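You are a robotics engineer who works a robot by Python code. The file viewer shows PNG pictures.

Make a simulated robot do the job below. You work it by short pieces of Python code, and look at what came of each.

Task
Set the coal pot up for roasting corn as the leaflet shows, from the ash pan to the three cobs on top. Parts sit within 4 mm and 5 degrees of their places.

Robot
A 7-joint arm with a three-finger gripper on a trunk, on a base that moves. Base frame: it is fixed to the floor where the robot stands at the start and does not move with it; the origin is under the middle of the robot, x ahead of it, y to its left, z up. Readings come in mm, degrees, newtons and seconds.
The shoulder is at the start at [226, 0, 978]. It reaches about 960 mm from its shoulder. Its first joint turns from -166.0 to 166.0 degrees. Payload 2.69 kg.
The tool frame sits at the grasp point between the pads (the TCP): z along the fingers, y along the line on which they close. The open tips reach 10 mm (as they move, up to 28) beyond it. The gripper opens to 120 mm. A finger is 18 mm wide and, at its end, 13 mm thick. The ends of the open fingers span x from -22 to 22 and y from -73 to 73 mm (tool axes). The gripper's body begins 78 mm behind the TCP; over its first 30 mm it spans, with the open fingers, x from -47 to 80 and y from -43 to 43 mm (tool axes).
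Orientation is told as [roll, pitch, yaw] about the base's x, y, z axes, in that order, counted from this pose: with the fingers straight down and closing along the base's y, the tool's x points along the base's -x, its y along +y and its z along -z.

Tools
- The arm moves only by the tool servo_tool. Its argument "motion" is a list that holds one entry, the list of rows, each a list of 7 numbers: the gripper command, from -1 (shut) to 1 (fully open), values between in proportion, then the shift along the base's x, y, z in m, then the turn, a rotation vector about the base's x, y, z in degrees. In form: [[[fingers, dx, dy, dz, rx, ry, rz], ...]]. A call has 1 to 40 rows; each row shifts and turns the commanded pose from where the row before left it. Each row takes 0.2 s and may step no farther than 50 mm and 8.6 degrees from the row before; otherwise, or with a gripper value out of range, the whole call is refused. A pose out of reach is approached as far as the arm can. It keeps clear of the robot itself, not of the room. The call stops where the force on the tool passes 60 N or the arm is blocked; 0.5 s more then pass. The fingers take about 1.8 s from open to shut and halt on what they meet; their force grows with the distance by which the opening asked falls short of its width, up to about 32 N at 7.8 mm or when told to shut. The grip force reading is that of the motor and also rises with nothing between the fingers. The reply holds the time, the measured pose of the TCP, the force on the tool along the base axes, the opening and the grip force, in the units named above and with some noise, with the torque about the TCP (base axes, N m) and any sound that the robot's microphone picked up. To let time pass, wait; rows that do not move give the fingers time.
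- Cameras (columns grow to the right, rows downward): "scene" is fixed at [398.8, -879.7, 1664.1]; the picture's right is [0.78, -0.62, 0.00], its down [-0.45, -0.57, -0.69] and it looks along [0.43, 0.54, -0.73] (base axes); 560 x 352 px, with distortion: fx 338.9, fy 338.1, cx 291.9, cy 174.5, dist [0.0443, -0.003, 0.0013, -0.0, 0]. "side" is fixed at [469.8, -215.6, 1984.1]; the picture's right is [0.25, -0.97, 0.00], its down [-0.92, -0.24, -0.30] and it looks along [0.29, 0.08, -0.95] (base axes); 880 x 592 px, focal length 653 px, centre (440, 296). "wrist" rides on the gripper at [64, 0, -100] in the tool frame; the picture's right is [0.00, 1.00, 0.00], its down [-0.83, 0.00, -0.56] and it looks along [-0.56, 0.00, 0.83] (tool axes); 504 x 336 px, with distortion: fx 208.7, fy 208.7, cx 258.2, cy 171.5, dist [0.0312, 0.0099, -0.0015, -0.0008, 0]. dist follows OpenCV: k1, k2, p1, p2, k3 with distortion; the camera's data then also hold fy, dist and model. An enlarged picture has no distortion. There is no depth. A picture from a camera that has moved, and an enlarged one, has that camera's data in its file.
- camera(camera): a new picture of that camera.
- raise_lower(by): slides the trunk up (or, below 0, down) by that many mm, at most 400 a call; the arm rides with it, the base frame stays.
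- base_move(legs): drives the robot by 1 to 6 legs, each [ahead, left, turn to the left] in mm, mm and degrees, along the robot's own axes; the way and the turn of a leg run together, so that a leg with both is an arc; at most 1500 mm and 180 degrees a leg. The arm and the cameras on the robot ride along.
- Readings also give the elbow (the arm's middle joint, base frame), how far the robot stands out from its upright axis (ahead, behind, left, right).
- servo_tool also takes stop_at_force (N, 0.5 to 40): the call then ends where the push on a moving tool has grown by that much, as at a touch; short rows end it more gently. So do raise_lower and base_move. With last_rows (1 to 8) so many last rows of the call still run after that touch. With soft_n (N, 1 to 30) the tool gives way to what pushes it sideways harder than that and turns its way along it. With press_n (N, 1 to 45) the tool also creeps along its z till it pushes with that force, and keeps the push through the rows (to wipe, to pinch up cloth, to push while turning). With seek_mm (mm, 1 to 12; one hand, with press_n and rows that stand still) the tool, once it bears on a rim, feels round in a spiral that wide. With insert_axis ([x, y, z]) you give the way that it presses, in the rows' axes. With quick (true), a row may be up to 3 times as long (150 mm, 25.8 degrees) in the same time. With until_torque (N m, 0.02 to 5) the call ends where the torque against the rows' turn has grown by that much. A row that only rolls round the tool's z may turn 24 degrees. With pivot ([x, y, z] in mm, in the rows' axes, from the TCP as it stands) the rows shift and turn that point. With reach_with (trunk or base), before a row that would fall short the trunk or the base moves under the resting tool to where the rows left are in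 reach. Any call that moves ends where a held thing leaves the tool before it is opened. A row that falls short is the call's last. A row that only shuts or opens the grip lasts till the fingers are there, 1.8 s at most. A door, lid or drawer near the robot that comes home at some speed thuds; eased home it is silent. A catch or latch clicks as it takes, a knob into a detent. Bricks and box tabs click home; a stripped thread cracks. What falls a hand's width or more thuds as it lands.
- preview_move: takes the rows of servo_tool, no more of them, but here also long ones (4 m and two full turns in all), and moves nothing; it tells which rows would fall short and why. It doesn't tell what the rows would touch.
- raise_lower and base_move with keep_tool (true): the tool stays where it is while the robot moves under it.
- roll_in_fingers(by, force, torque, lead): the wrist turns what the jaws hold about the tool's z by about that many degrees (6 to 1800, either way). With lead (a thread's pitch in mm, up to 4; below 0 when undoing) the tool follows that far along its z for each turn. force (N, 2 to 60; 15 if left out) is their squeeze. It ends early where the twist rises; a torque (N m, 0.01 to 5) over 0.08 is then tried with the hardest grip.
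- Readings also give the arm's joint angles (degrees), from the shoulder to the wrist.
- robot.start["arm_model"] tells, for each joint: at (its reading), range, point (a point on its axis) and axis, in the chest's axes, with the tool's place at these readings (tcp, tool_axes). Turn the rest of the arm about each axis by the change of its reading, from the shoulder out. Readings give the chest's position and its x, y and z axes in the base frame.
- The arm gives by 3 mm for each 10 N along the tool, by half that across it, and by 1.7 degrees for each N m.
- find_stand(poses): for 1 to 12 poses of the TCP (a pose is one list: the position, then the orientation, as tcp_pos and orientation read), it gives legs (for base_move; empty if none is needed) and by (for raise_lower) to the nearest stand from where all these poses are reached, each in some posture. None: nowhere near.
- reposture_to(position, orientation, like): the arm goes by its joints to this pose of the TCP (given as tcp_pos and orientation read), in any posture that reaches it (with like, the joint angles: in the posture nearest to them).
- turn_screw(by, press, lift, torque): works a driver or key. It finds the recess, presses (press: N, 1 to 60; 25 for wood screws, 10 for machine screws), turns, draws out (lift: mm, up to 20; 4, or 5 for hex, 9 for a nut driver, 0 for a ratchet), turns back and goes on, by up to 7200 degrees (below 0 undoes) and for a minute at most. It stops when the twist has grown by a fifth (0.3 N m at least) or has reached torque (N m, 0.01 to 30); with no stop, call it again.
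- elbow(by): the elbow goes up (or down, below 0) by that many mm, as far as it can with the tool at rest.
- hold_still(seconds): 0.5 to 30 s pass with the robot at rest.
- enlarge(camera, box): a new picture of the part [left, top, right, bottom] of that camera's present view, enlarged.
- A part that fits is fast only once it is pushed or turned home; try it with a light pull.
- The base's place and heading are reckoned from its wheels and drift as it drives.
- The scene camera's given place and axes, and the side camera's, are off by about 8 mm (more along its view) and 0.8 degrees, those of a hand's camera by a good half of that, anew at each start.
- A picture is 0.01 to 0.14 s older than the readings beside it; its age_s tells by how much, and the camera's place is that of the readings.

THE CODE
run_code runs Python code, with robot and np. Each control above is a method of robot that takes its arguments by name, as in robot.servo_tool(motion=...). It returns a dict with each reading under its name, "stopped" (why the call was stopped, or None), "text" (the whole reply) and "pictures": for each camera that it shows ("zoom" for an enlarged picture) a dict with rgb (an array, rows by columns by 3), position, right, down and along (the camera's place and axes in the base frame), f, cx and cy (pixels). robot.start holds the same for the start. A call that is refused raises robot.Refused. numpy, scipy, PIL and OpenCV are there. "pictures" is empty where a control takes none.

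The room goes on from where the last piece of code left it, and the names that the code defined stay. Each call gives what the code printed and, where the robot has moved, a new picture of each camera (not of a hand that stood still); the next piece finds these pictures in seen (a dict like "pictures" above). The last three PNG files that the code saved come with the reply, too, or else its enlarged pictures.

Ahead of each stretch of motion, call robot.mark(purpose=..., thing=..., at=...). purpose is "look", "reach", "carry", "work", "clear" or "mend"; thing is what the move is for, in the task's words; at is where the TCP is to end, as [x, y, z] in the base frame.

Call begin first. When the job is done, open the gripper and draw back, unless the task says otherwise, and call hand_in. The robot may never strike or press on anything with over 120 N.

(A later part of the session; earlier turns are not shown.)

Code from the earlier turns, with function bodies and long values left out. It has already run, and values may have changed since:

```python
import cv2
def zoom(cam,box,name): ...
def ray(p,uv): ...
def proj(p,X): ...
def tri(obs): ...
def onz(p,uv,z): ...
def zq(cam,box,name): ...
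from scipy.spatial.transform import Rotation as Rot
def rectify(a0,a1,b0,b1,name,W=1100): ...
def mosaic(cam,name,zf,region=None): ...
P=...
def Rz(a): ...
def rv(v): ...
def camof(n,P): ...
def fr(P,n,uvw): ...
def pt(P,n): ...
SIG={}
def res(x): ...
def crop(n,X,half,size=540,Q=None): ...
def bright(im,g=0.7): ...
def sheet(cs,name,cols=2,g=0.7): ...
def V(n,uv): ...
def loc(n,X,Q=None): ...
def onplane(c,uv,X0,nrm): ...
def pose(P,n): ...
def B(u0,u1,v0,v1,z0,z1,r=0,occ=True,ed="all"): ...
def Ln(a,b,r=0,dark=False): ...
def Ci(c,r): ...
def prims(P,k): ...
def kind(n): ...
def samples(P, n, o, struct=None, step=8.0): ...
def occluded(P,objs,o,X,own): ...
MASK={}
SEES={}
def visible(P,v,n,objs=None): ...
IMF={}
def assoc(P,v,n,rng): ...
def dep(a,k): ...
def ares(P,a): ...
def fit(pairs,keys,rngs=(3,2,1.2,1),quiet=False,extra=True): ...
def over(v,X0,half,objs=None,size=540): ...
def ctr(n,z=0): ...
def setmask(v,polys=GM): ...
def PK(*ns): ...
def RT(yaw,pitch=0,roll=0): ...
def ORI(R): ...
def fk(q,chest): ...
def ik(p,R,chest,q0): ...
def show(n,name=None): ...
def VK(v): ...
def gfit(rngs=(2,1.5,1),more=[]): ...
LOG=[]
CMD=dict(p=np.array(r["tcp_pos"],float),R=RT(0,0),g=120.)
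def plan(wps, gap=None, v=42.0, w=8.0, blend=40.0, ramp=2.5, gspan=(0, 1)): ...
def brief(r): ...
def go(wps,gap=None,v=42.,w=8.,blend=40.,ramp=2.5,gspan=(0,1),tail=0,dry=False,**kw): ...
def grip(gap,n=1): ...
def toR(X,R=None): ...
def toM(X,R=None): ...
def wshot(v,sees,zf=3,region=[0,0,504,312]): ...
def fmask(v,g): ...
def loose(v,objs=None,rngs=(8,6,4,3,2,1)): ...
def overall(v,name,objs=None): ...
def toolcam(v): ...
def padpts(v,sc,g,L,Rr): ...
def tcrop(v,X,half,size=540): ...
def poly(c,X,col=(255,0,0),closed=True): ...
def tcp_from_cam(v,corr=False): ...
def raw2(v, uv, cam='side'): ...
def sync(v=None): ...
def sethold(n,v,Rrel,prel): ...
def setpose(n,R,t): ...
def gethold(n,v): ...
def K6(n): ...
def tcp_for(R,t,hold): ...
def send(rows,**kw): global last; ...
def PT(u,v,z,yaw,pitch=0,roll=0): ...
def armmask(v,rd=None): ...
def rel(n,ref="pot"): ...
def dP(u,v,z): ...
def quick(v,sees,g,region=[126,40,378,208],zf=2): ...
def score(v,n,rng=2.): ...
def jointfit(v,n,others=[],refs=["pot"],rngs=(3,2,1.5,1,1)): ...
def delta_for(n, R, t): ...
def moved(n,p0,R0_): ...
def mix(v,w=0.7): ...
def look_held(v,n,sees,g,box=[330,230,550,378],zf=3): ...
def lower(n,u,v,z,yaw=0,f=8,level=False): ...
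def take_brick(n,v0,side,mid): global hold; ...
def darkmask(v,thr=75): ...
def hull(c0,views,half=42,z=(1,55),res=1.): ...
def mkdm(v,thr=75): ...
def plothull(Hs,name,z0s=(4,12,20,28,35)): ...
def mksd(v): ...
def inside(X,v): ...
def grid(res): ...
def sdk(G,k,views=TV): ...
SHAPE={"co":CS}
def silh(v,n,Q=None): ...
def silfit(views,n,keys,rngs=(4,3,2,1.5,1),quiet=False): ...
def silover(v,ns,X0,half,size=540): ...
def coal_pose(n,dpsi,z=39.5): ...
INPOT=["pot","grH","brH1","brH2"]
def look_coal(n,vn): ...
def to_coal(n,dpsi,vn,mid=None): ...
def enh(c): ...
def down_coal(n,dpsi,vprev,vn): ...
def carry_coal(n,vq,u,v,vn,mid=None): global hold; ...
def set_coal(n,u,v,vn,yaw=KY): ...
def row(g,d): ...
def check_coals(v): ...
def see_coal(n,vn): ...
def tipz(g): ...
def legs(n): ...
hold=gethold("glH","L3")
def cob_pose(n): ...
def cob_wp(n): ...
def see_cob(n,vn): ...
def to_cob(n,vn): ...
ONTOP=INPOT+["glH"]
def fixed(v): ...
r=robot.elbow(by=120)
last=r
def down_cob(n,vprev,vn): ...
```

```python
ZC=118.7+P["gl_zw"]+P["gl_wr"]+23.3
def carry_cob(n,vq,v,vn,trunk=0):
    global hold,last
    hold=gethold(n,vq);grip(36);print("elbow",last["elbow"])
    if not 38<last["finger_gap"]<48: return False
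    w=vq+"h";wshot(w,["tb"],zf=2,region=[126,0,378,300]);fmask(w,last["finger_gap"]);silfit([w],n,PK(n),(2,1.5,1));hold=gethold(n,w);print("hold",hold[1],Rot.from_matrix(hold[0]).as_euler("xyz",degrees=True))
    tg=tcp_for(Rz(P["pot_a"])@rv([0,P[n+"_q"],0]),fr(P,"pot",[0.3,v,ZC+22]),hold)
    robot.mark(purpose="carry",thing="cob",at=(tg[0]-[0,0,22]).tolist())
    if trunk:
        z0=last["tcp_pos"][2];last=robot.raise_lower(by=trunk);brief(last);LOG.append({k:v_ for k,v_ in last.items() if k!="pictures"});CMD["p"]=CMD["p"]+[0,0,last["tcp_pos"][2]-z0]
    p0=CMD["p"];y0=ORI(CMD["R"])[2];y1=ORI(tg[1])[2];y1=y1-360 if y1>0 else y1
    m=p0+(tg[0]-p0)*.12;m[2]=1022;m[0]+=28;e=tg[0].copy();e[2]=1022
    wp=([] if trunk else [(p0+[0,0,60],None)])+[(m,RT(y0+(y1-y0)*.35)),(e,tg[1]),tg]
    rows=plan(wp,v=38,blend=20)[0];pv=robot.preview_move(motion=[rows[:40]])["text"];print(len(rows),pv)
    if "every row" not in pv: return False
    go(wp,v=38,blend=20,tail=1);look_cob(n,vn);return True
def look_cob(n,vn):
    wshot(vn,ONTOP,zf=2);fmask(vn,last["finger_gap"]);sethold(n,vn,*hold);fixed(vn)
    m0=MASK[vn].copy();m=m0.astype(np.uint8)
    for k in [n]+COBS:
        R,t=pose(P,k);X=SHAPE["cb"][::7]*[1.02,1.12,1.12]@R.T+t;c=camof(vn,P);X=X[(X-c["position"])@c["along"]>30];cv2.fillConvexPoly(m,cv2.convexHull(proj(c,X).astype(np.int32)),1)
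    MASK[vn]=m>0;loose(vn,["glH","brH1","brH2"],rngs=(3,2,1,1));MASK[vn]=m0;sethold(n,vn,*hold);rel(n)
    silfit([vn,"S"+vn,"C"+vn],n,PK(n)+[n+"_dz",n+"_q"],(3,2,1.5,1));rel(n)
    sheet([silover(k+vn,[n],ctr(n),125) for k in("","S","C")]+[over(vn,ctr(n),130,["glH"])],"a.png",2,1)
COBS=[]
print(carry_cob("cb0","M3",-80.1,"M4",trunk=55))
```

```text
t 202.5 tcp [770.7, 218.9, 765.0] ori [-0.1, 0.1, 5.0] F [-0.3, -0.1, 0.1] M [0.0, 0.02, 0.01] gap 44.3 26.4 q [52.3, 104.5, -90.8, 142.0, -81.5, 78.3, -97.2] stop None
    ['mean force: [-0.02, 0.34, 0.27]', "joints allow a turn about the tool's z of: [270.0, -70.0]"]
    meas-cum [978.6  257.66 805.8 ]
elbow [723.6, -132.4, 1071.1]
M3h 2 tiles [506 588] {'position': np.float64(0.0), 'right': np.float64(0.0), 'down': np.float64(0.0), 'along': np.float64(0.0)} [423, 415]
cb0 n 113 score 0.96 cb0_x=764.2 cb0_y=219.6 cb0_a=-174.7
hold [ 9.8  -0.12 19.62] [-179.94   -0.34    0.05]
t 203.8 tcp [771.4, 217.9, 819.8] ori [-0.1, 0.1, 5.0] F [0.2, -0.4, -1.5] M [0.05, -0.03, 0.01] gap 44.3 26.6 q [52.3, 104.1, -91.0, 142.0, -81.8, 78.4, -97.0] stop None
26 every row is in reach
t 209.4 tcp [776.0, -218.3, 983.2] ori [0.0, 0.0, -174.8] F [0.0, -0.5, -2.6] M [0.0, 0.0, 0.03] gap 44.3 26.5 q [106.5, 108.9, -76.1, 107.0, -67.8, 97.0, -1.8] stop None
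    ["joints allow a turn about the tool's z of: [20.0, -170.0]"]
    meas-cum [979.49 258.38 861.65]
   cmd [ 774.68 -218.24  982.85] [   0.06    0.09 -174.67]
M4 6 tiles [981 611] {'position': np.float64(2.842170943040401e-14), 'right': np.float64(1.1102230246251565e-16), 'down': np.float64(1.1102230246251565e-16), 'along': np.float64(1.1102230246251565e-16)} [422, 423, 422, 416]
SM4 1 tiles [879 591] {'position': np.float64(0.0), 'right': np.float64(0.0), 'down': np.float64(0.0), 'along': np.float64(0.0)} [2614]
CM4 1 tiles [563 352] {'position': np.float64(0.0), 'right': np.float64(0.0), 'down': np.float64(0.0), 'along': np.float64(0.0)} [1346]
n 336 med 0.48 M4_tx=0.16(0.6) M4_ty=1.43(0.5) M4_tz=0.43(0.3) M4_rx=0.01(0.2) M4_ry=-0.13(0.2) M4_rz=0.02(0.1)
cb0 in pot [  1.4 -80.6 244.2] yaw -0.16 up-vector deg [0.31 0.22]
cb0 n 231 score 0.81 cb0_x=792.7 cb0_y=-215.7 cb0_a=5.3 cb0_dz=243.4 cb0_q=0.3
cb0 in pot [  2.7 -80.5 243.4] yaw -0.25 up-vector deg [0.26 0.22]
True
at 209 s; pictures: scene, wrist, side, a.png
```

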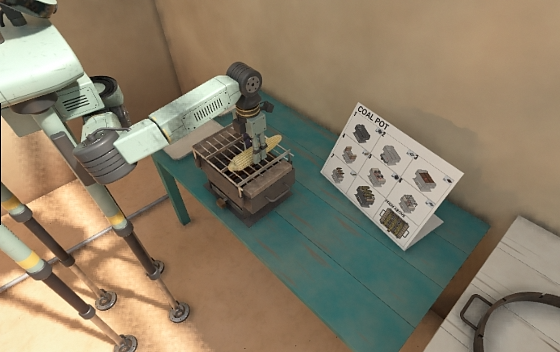

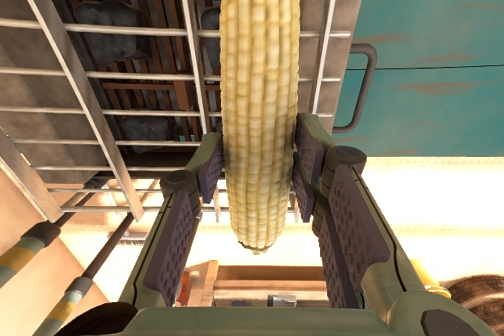

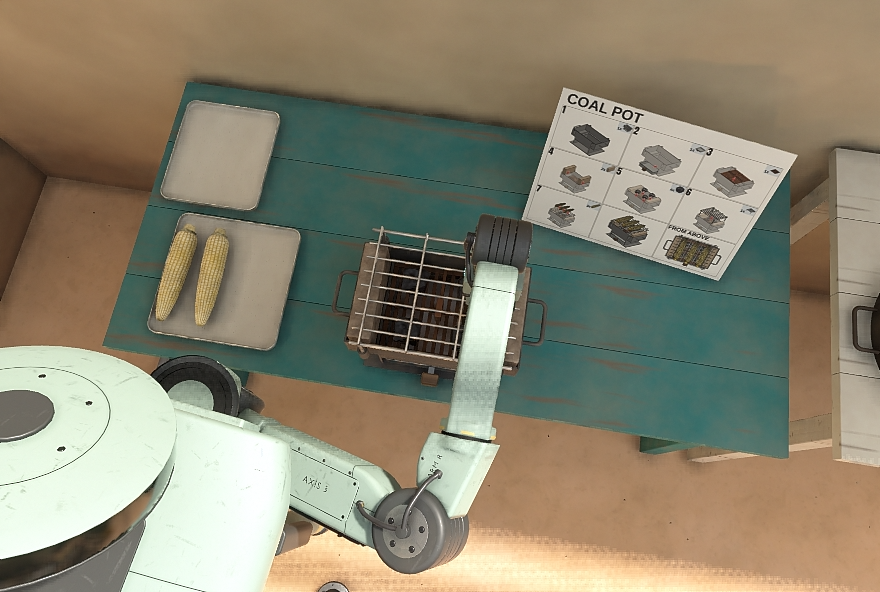

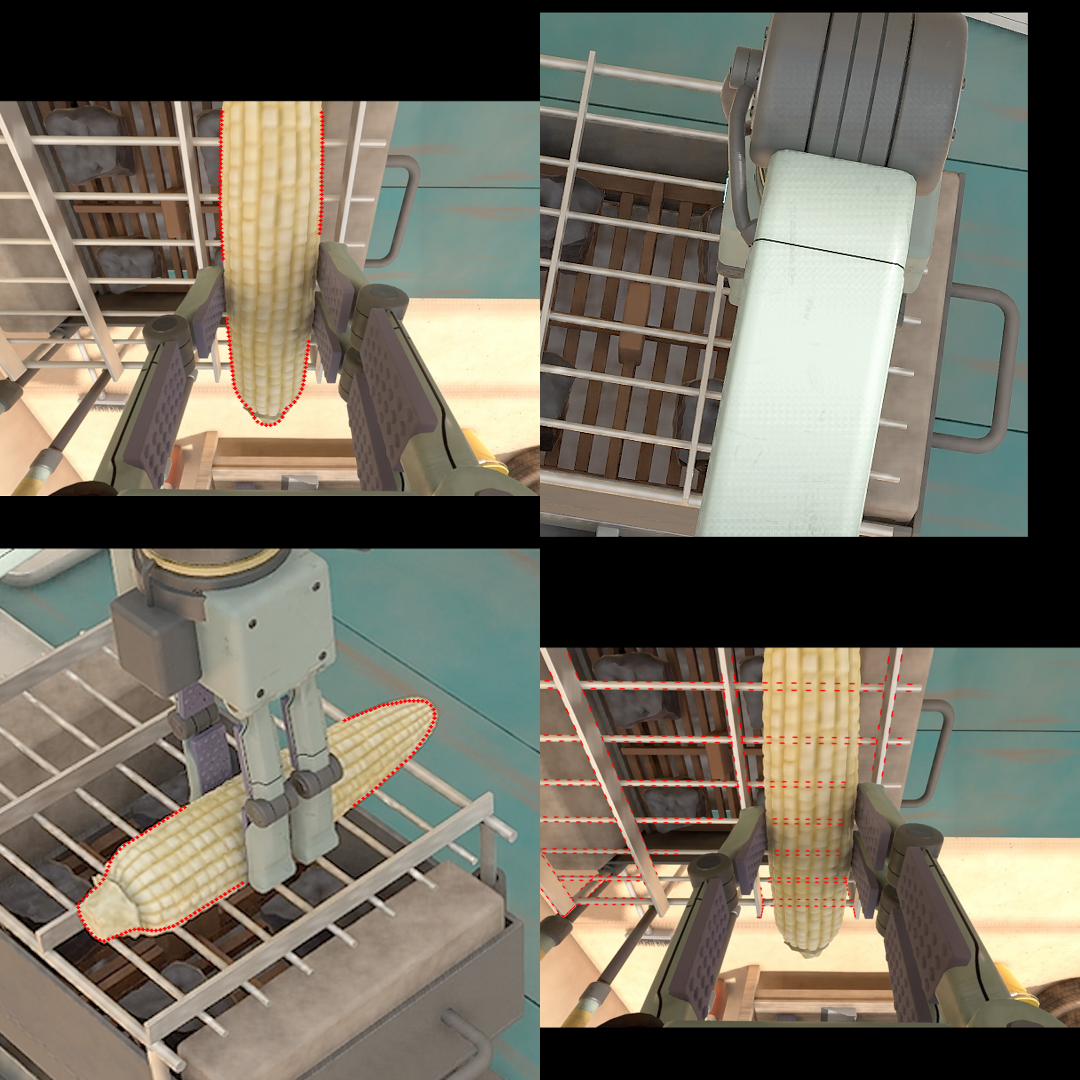

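```python
def set_cob(n,v,vprev,vn):
    global hold
    hold=gethold(n,vprev);lower(n,0.4,v,ZC-3.5,f=3.5);look_cob(n,vn);d=loc("pot",ctr(n))
    ok=abs(d[0]-.3)<2.2 and abs(d[1]-v)<2 and d[2]<ZC+1.5
    if ok:
        robot.mark(purpose="clear",thing="cob",at=(CMD["p"]+[0,0,50]).tolist());grip(53);COBS.append(n)
        w=vn+"r";wshot(w,ONTOP,zf=2,region=[126,0,378,300]);fmask(w,53)
        for k in VK(w): P[k]=P[k.replace(w,vn)]
        silfit([w],n,PK(n),(4,3,2,1));rel(n);sheet([silover(w,[n],ctr(n),110)],"b.png",1,1)
    return ok
print(set_cob("cb0",-80.1,"M4","M5"))
```

```text
t 211.9 tcp [774.4, -219.5, 960.3] ori [0.0, 0.0, -174.7] F [0.7, 0.0, -1.4] M [0.0, -0.02, 0.0] gap 44.3 26.0 q [107.0, 107.4, -77.9, 108.9, -69.6, 95.3, -1.3] stop stopped in row 10: the force on the tool changed by as much as was asked; the commanded pose now lies on the row's line, as far along as the tool got
    ["joints allow a turn about the tool's z of: [30.0, -170.0]", "stopped in row 10: the force on the tool changed by as much as was asked; the commanded pose now lies on the row's line, as far along as the tool got"]
    meas-cum [980.22 257.02 863.02]
M5 6 tiles [981 611] {'position': np.float64(1.1368683772161603e-13), 'right': np.float64(1.3877787807814457e-17), 'down': np.float64(1.1102230246251565e-16), 'along': np.float64(1.1102230246251565e-16)} [422, 423, 422, 416]
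SM5 1 tiles [879 591] {'position': np.float64(0.0), 'right': np.float64(0.0), 'down': np.float64(0.0), 'along': np.float64(0.0)} [2614]
CM5 1 tiles [563 352] {'position': np.float64(0.0), 'right': np.float64(0.0), 'down': np.float64(0.0), 'along': np.float64(0.0)} [1346]
n 318 med 0.45 M5_tx=0.17(0.4) M5_ty=2.18(0.4) M5_tz=-0.17(0.3) M5_rx=0.04(0.1) M5_ry=-0.14(0.2) M5_rz=-0.02(0.1)
cb0 in pot [  1.  -79.6 221.6] yaw -0.21 up-vector deg [0.27 0.14]
cb0 n 228 score 0.81 cb0_x=791.1 cb0_y=-214.9 cb0_a=5.2 cb0_dz=221.3 cb0_q=-0.1
cb0 in pot [  1.1 -79.5 221.3] yaw -0.28 up-vector deg [-0.09  0.15]
t 212.8 tcp [774.5, -219.5, 960.3] ori [0.0, 0.0, -174.7] F [0.2, 0.4, -0.4] M [-0.01, -0.02, -0.04] gap 52.7 0.2 q [107.0, 107.4, -77.9, 108.9, -69.6, 95.3, -1.3] stop None
    ['mean force: [-0.01, 0.04, -0.55]', "joints allow a turn about the tool's z of: [30.0, -170.0]"]
    meas-cum [980.32 257.02 863.02]
M5r 2 tiles [506 588] {'position': np.float64(0.0), 'right': np.float64(0.0), 'down': np.float64(0.0), 'along': np.float64(0.0)} [423, 415]
cb0 n 152 score 0.99 cb0_x=789.9 cb0_y=-215.1 cb0_a=5.3
cb0 in pot [ -0.1 -79.7 221.3] yaw -0.16 up-vector deg [-0.09  0.15]
True
at 213 s; pictures: scene, wrist, side, a.png, b.png
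```

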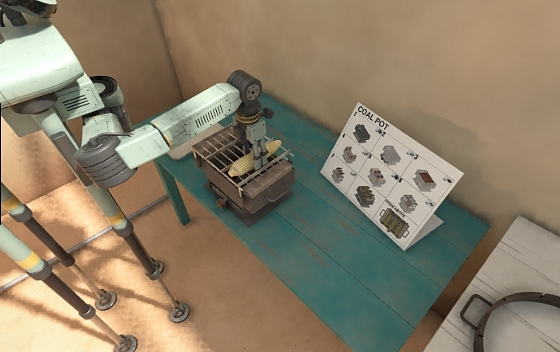

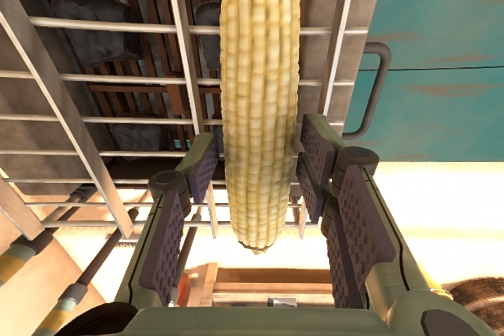

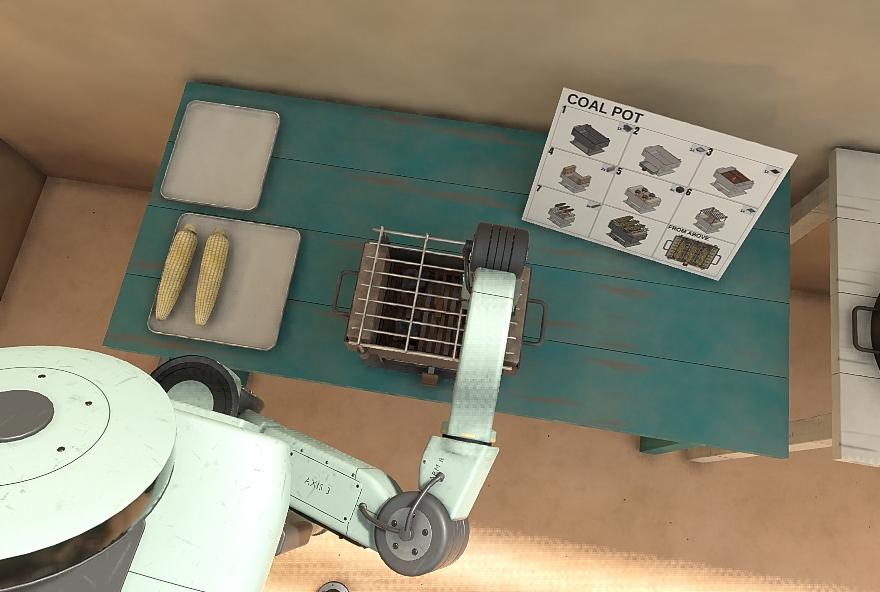

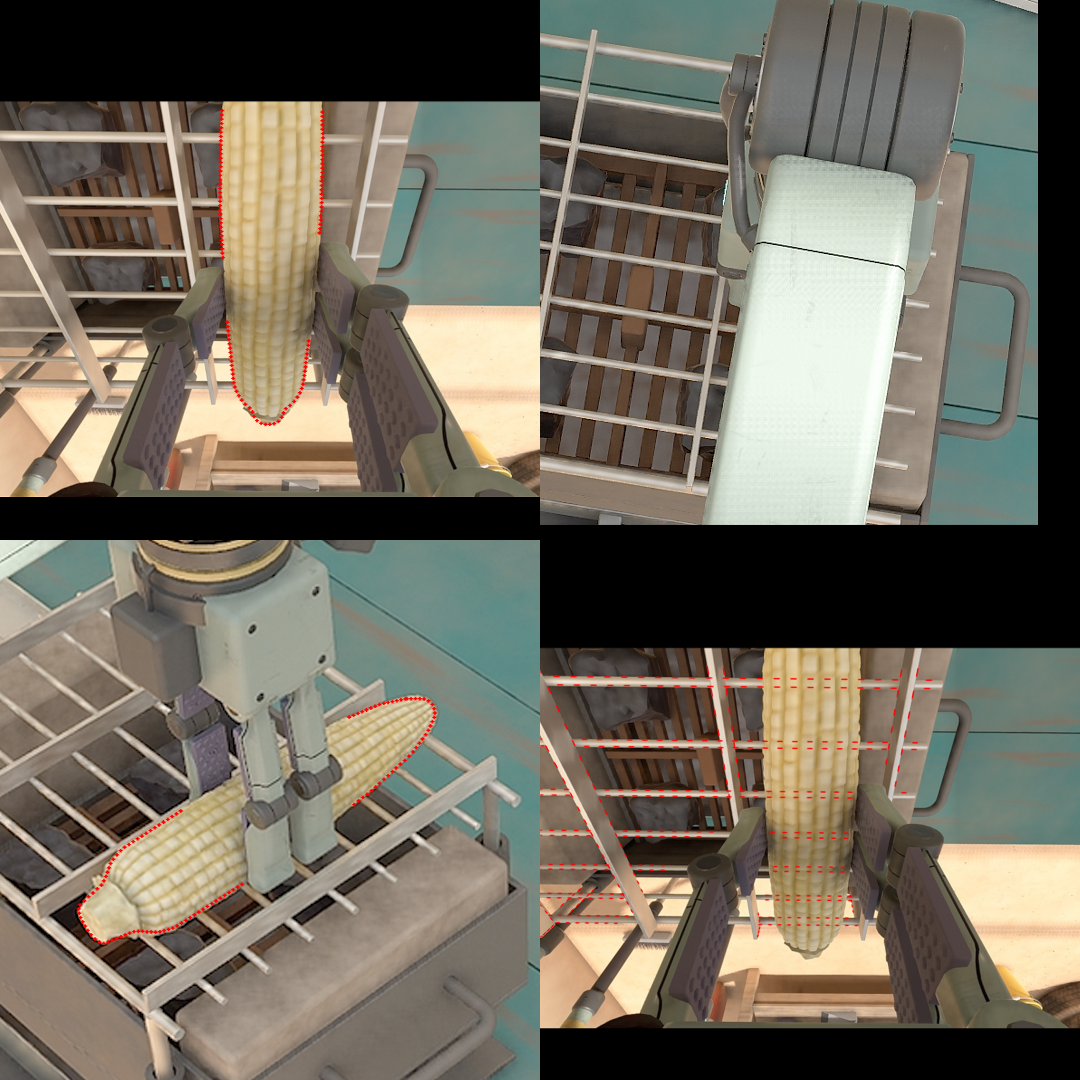

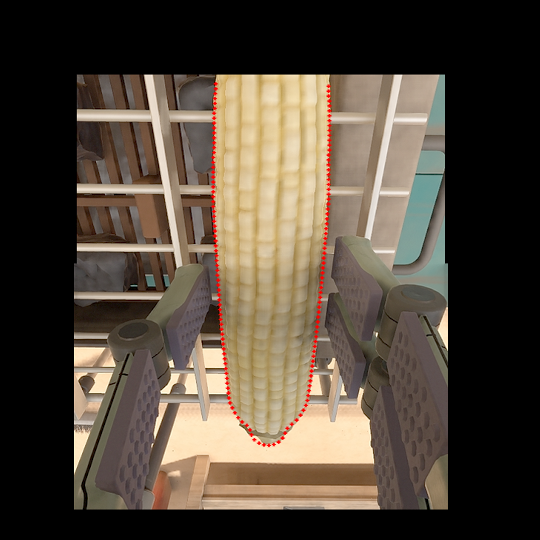

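```python
def cob_wp(n):
    pg,Rg=cob_pose(n);p0=CMD["p"];y0=ORI(CMD["R"])[2];y0=y0-360 if y0>0 else y0;y1=ORI(Rg)[2]
    e=p0.copy();e[2]=1020;m=p0+(pg-p0)*.85;m[2]=1000;m[0]+=22
    return [(e,None),(m,RT(y0+(y1-y0)*.62)),(pg+[0,0,75],Rg),(pg+[0,0,48],Rg)]
pv=robot.preview_move(motion=[plan(cob_wp("cb1"),gap=58,gspan=(.3,.7),blend=22)[0]])["text"];print(pv)
def check_cobs(v):
    fixed(v)
    for n in COBS: silfit(["S"+v,"C"+v],n,PK(n)+[n+"_dz",n+"_q"],(3,2,1.5,1));rel(n)
    sheet([silover(k+v,COBS,ctr("pot",200),160,700) for k in"SC"],"c.png",2,1)
if "every row" in pv:
    print(to_cob("cb1","N1"),last["elbow"]);check_cobs("21")
```

```text
every row is in reach
t 218.8 tcp [760.8, 331.2, 815.3] ori [-0.2, -0.1, 8.1] F [-0.4, 0.2, 0.0] M [-0.01, 0.01, 0.02] gap 58.8 0.0 q [29.5, 94.8, -89.3, 134.4, -86.2, 87.4, -84.1] stop None
    ["joints allow a turn about the tool's z of: [260.0, -80.0]"]
    meas-cum [979.19 257.58 863.79]
   cmd [759.79 332.06 813.67] [0.   0.   8.57]
N1 2 tiles [506 588] {'position': np.float64(0.0), 'right': np.float64(0.0), 'down': np.float64(0.0), 'along': np.float64(0.0)} [423, 415]
cb1 n 169 score 0.92 cb1_x=757.9 cb1_y=331.9 cb1_a=-171.1
[-6.9  0.3 94.3] 179.46081341185626
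True [816.5, -25.2, 1066.2]
S21 1 tiles [879 591] {'position': np.float64(0.0), 'right': np.float64(0.0), 'down': np.float64(0.0), 'along': np.float64(0.0)} [2614]
C21 1 tiles [563 352] {'position': np.float64(0.0), 'right': np.float64(0.0), 'down': np.float64(0.0), 'along': np.float64(0.0)} [1346]
cb0 n 387 score 0.82 cb0_x=791.1 cb0_y=-215.2 cb0_a=5.3 cb0_dz=221.2 cb0_q=-0.6
cb0 in pot [  1.2 -79.9 221.2] yaw -0.16 up-vector deg [-0.59  0.15]
at 219 s; pictures: scene, wrist, side, b.png, c.png
```

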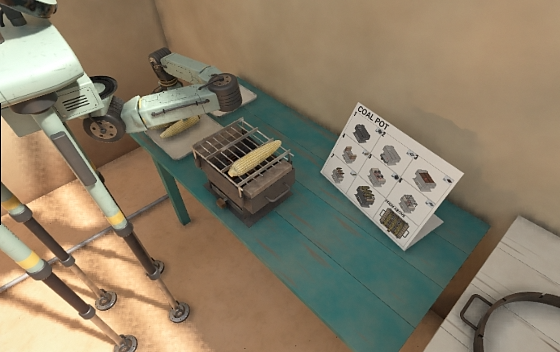

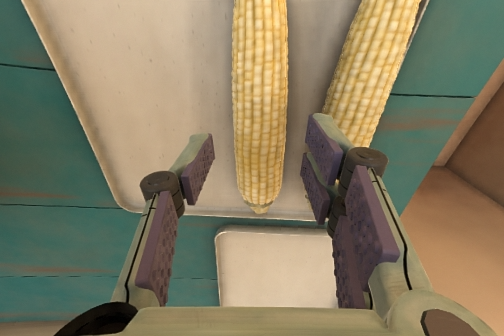

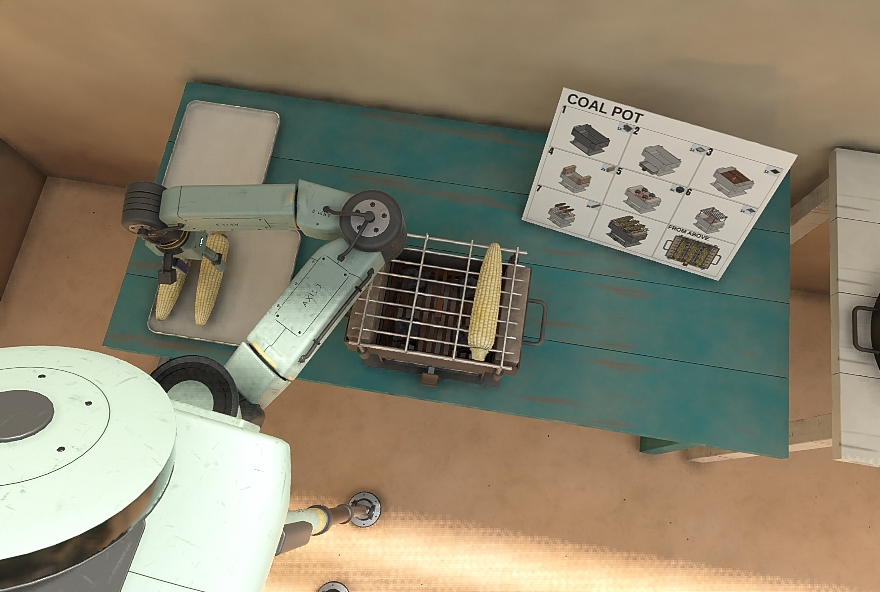

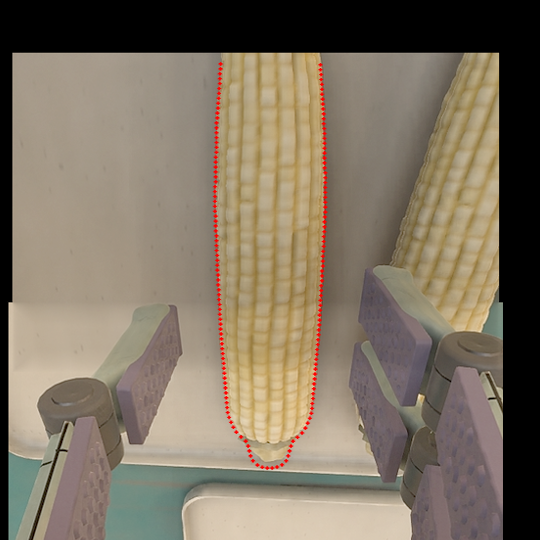

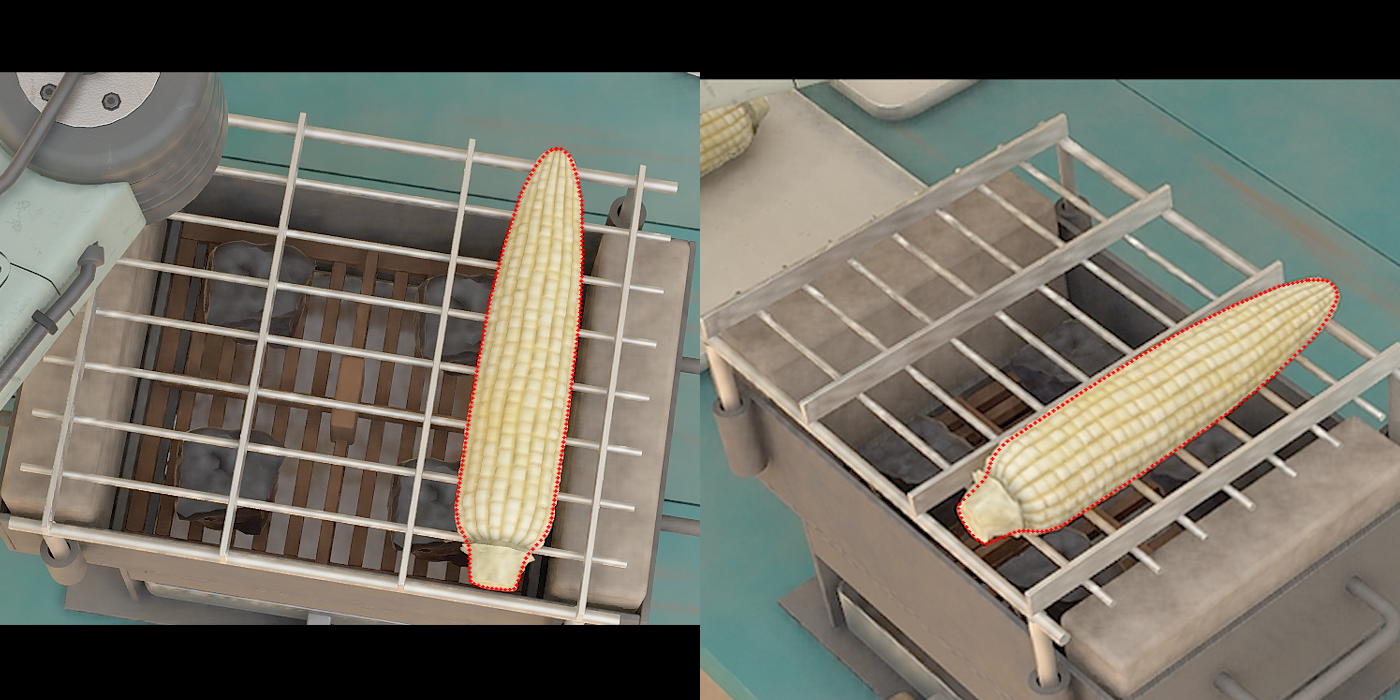

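```python
ZC=221.5
def down_cob(n,vprev,vn):
    mix(vprev,.7);pg,Rg=cob_pose(n);go([(pg-[1.5,0,0],Rg)],gap=55,v=20,gspan=(0,.1));print("elbow",last["elbow"]);return see_cob(n,vn)
if down_cob("cb1","N1","N2"): print(carry_cob("cb1","N2",-0.2,"N3"))
```

```text
t 220.1 tcp [761.1, 331.2, 766.5] ori [0.1, 0.3, 8.7] F [-0.9, 0.3, -0.4] M [-0.01, -0.01, -0.02] gap 54.9 0.0 q [29.1, 91.6, -96.7, 134.0, -93.2, 83.9, -84.5] stop None
    ["joints allow a turn about the tool's z of: [260.0, -80.0]"]
    meas-cum [979.58 257.39 862.45]
   cmd [760.54 331.51 765.67] [0.   0.   8.71]
elbow [815.4, -27.5, 1044.3]
N2 2 tiles [506 588] {'position': np.float64(0.0), 'right': np.float64(0.0), 'down': np.float64(0.0), 'along': np.float64(0.0)} [423, 415]
cb1 n 155 score 0.97 cb1_x=755.0 cb1_y=332.4 cb1_a=-171.2
[-7.9  0.2 48. ] 179.9597276381213
t 221.1 tcp [761.2, 331.3, 766.6] ori [0.1, 0.3, 8.7] F [0.1, 0.7, -0.6] M [-0.02, 0.0, -0.01] gap 44.4 25.9 q [29.2, 91.6, -96.7, 134.0, -93.2, 83.9, -84.5] stop None
    ['mean force: [0.1, 0.07, 0.09]', "joints allow a turn about the tool's z of: [260.0, -80.0]"]
    meas-cum [979.68 257.49 862.55]
elbow [815.4, -27.5, 1044.3]
N2h 2 tiles [506 588] {'position': np.float64(0.0), 'right': np.float64(0.0), 'down': np.float64(0.0), 'along': np.float64(0.0)} [423, 415]
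cb1 n 116 score 0.99 cb1_x=754.7 cb1_y=332.4 cb1_a=-171.1
hold [ 8.16 -0.05 21.39] [-179.74   -0.69   -0.07]
29 every row is in reach
t 227.4 tcp [770.3, -139.6, 984.2] ori [0.5, 0.5, -174.7] F [1.0, 0.4, -2.7] M [0.0, -0.01, -0.02] gap 44.4 25.7 q [106.0, 106.9, -70.0, 119.0, -65.9, 97.9, 11.7] stop None
    ["joints allow a turn about the tool's z of: [20.0, -190.0]"]
    meas-cum [980.44 256.47 862.32]
   cmd [ 768.88 -138.37  983.5 ] [   0.26    0.24 -174.79]
N3 6 tiles [981 611] {'position': np.float64(2.2737367544323206e-13), 'right': np.float64(0.0), 'down': np.float64(0.0), 'along': np.float64(1.1102230246251565e-16)} [422, 423, 422, 416]
SN3 1 tiles [879 591] {'position': np.float64(0.0), 'right': np.float64(0.0), 'down': np.float64(0.0), 'along': np.float64(0.0)} [2614]
CN3 1 tiles [563 352] {'position': np.float64(0.0), 'right': np.float64(0.0), 'down': np.float64(0.0), 'along': np.float64(0.0)} [1346]
n 199 med 0.42 N3_tx=1.07(0.8) N3_ty=3.94(0.7) N3_tz=1.66(0.3) N3_rx=-0.72(0.2) N3_ry=-0.20(0.3) N3_rz=-0.02(0.1)
cb1 in pot [  2.   -0.2 245.8] yaw 0.02 up-vector deg [0.01 1.05]
cb1 n 238 score 0.77 cb1_x=785.4 cb1_y=-135.4 cb1_a=5.0 cb1_dz=243.7 cb1_q=-0.6
cb1 in pot [  3.1   0.1 243.7] yaw -0.46 up-vector deg [-0.59  1.06]
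True
at 227 s; pictures: scene, wrist, side, b.png, a.png
```

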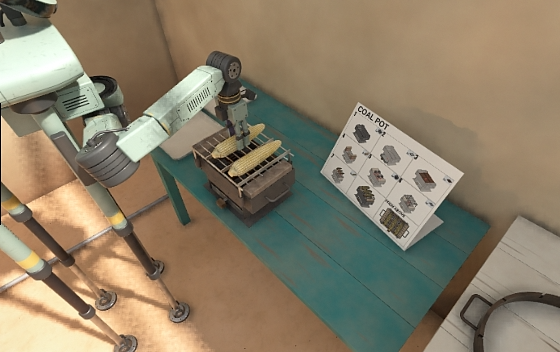

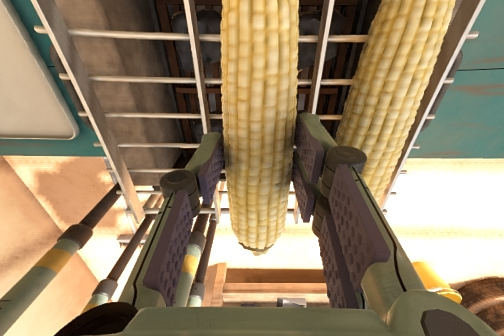

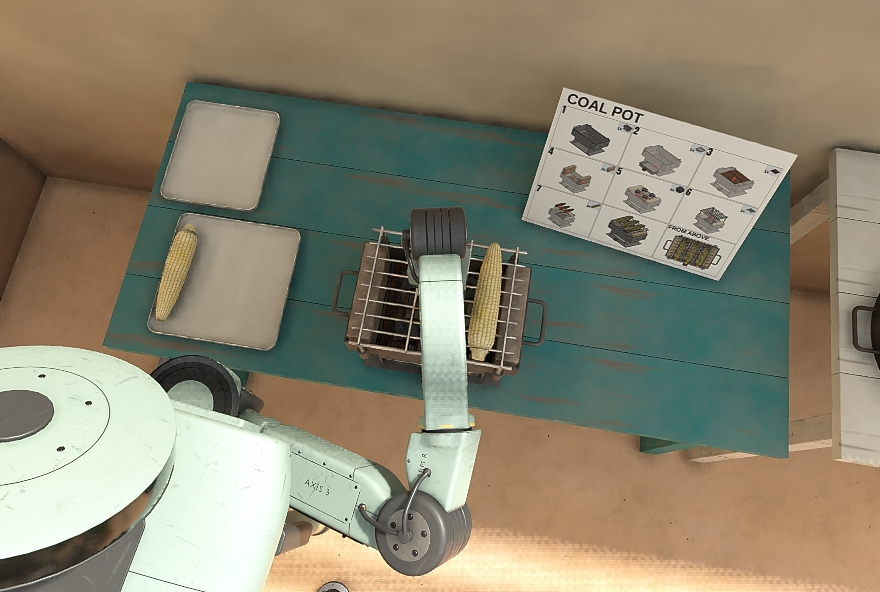

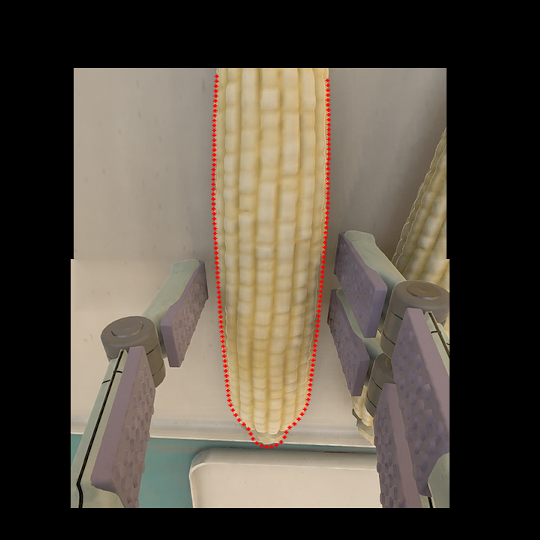

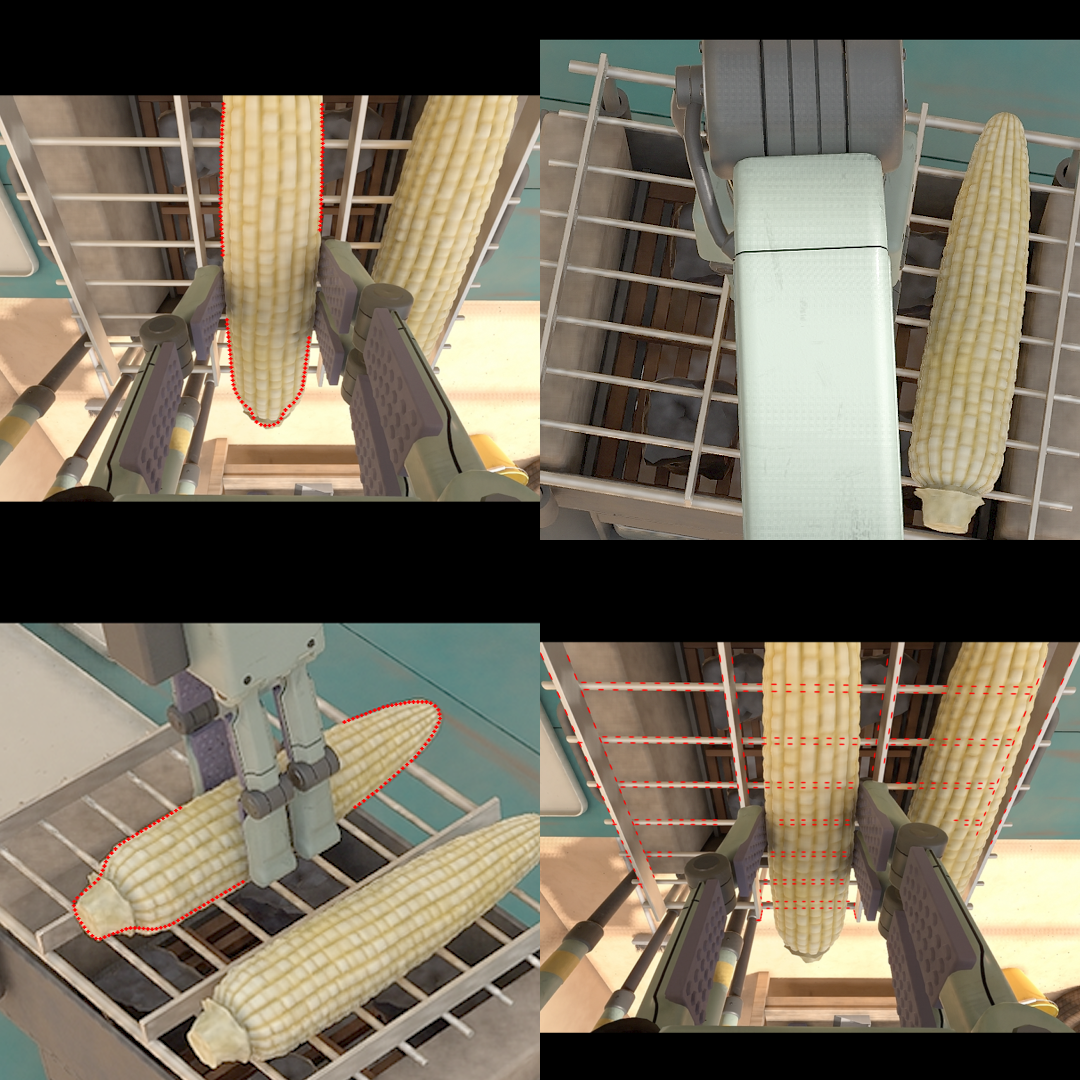

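```python
def loose(v,objs=None,rngs=(8,6,4,3,2,1)):
    ks=VK(v)
    for k in ks: SIG[k]=(0,2 if "_t" in k else .15)
    fit([(v,n) for n in objs or SEES[v]],ks,rngs=rngs,extra=False);VK(v)
if set_cob("cb1",-0.2,"N3","N4"):
    d=loc("pot",ctr("cb1"))
    pv=robot.preview_move(motion=[plan(cob_wp("cb2"),gap=58,gspan=(.3,.7),blend=22)[0]])["text"];print(pv)
    if "every row" in pv and np.abs(d[:2]).max()<2.5:
        print(to_cob("cb2","O1"),last["elbow"]);check_cobs("22")
```

```text
t 229.7 tcp [769.2, -138.6, 960.8] ori [0.4, 0.7, -174.2] F [-0.2, -0.3, -1.8] M [-0.04, 0.02, 0.0] gap 44.4 25.5 q [106.4, 105.4, -72.1, 121.0, -68.1, 96.3, 11.8] stop stopped in row 9: the force on the tool changed by as much as was asked; the commanded pose now lies on the row's line, as far along as the tool got
    ["joints allow a turn about the tool's z of: [40.0, -190.0]", "stopped in row 9: the force on the tool changed by as much as was asked; the commanded pose now lies on the row's line, as far along as the tool got"]
    meas-cum [981.99 258.11 864.63]
N4 6 tiles [981 611] {'position': np.float64(2.2737367544323206e-13), 'right': np.float64(1.1102230246251565e-16), 'down': np.float64(0.0), 'along': np.float64(1.1102230246251565e-16)} [422, 423, 422, 416]
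SN4 1 tiles [879 591] {'position': np.float64(0.0), 'right': np.float64(0.0), 'down': np.float64(0.0), 'along': np.float64(0.0)} [2614]
CN4 1 tiles [563 352] {'position': np.float64(0.0), 'right': np.float64(0.0), 'down': np.float64(0.0), 'along': np.float64(0.0)} [1346]
n 184 med 0.45 N4_tx=0.10(0.3) N4_ty=1.31(0.3) N4_tz=0.87(0.2) N4_rx=-0.06(0.1) N4_ry=-0.00(0.1) N4_rz=-0.04(0.1)
cb1 in pot [  1.5   0.7 220. ] yaw 0.06 up-vector deg [-0.51  0.28]
cb1 n 236 score 0.82 cb1_x=783.2 cb1_y=-135.1 cb1_a=5.8 cb1_dz=221.9 cb1_q=-0.3
cb1 in pot [  0.9   0.6 221.9] yaw 0.31 up-vector deg [-0.3   0.28]
t 230.2 tcp [769.3, -138.7, 960.9] ori [0.4, 0.7, -174.2] F [-0.2, 0.7, 0.0] M [0.0, 0.0, -0.02] gap 53.0 0.1 q [106.3, 105.4, -72.1, 121.0, -68.1, 96.3, 11.8] stop None
    ['mean force: [0.24, 0.08, -0.83]', "joints allow a turn about the tool's z of: [40.0, -190.0]"]
    meas-cum [982.09 258.01 864.73]
N4r 2 tiles [506 588] {'position': np.float64(0.0), 'right': np.float64(0.0), 'down': np.float64(0.0), 'along': np.float64(0.0)} [423, 415]
cb1 n 155 score 0.98 cb1_x=782.0 cb1_y=-135.3 cb1_a=6.0
cb1 in pot [ -0.2   0.5 221.9] yaw 0.51 up-vector deg [-0.3   0.28]
every row is in reach
t 236.1 tcp [750.7, 401.0, 814.9] ori [0.1, -0.1, 3.8] F [-1.0, 0.8, 0.4] M [0.0, 0.01, 0.02] gap 55.9 0.1 q [16.6, 95.7, -90.2, 127.3, -85.7, 86.3, -74.0] stop None
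    ["joints allow a turn about the tool's z of: [250.0, -90.0]"]
    meas-cum [978.87 256.11 864.48]
   cmd [750.85 402.59 813.85] [0.   0.   3.62]
O1 2 tiles [506 588] {'position': np.float64(0.0), 'right': np.float64(0.0), 'down': np.float64(0.0), 'along': np.float64(0.0)} [423, 415]
cb2 n 169 score 0.96 cb2_x=746.3 cb2_y=404.6 cb2_a=-176.0
[-7.3 -0.1 96.5] 180.06002264277998
True [837.2, 52.0, 1070.0]
S22 1 tiles [879 591] {'position': np.float64(0.0), 'right': np.float64(0.0), 'down': np.float64(0.0), 'along': np.float64(0.0)} [2614]
C22 1 tiles [563 352] {'position': np.float64(0.0), 'right': np.float64(0.0), 'down': np.float64(0.0), 'along': np.float64(0.0)} [1346]
cb0 n 387 score 0.83 cb0_x=791.2 cb0_y=-215.2 cb0_a=5.3 cb0_dz=221.1 cb0_q=-0.7
cb0 in pot [  1.2 -79.9 221.1] yaw -0.18 up-vector deg [-0.71  0.15]
cb1 n 389 score 0.83 cb1_x=783.2 cb1_y=-135.3 cb1_a=5.9 cb1_dz=221.7 cb1_q=-0.2
cb1 in pot [  1.    0.4 221.7] yaw 0.4 up-vector deg [-0.17  0.28]
at 236 s; pictures: scene, wrist, side, a.png, b.png, c.png
```

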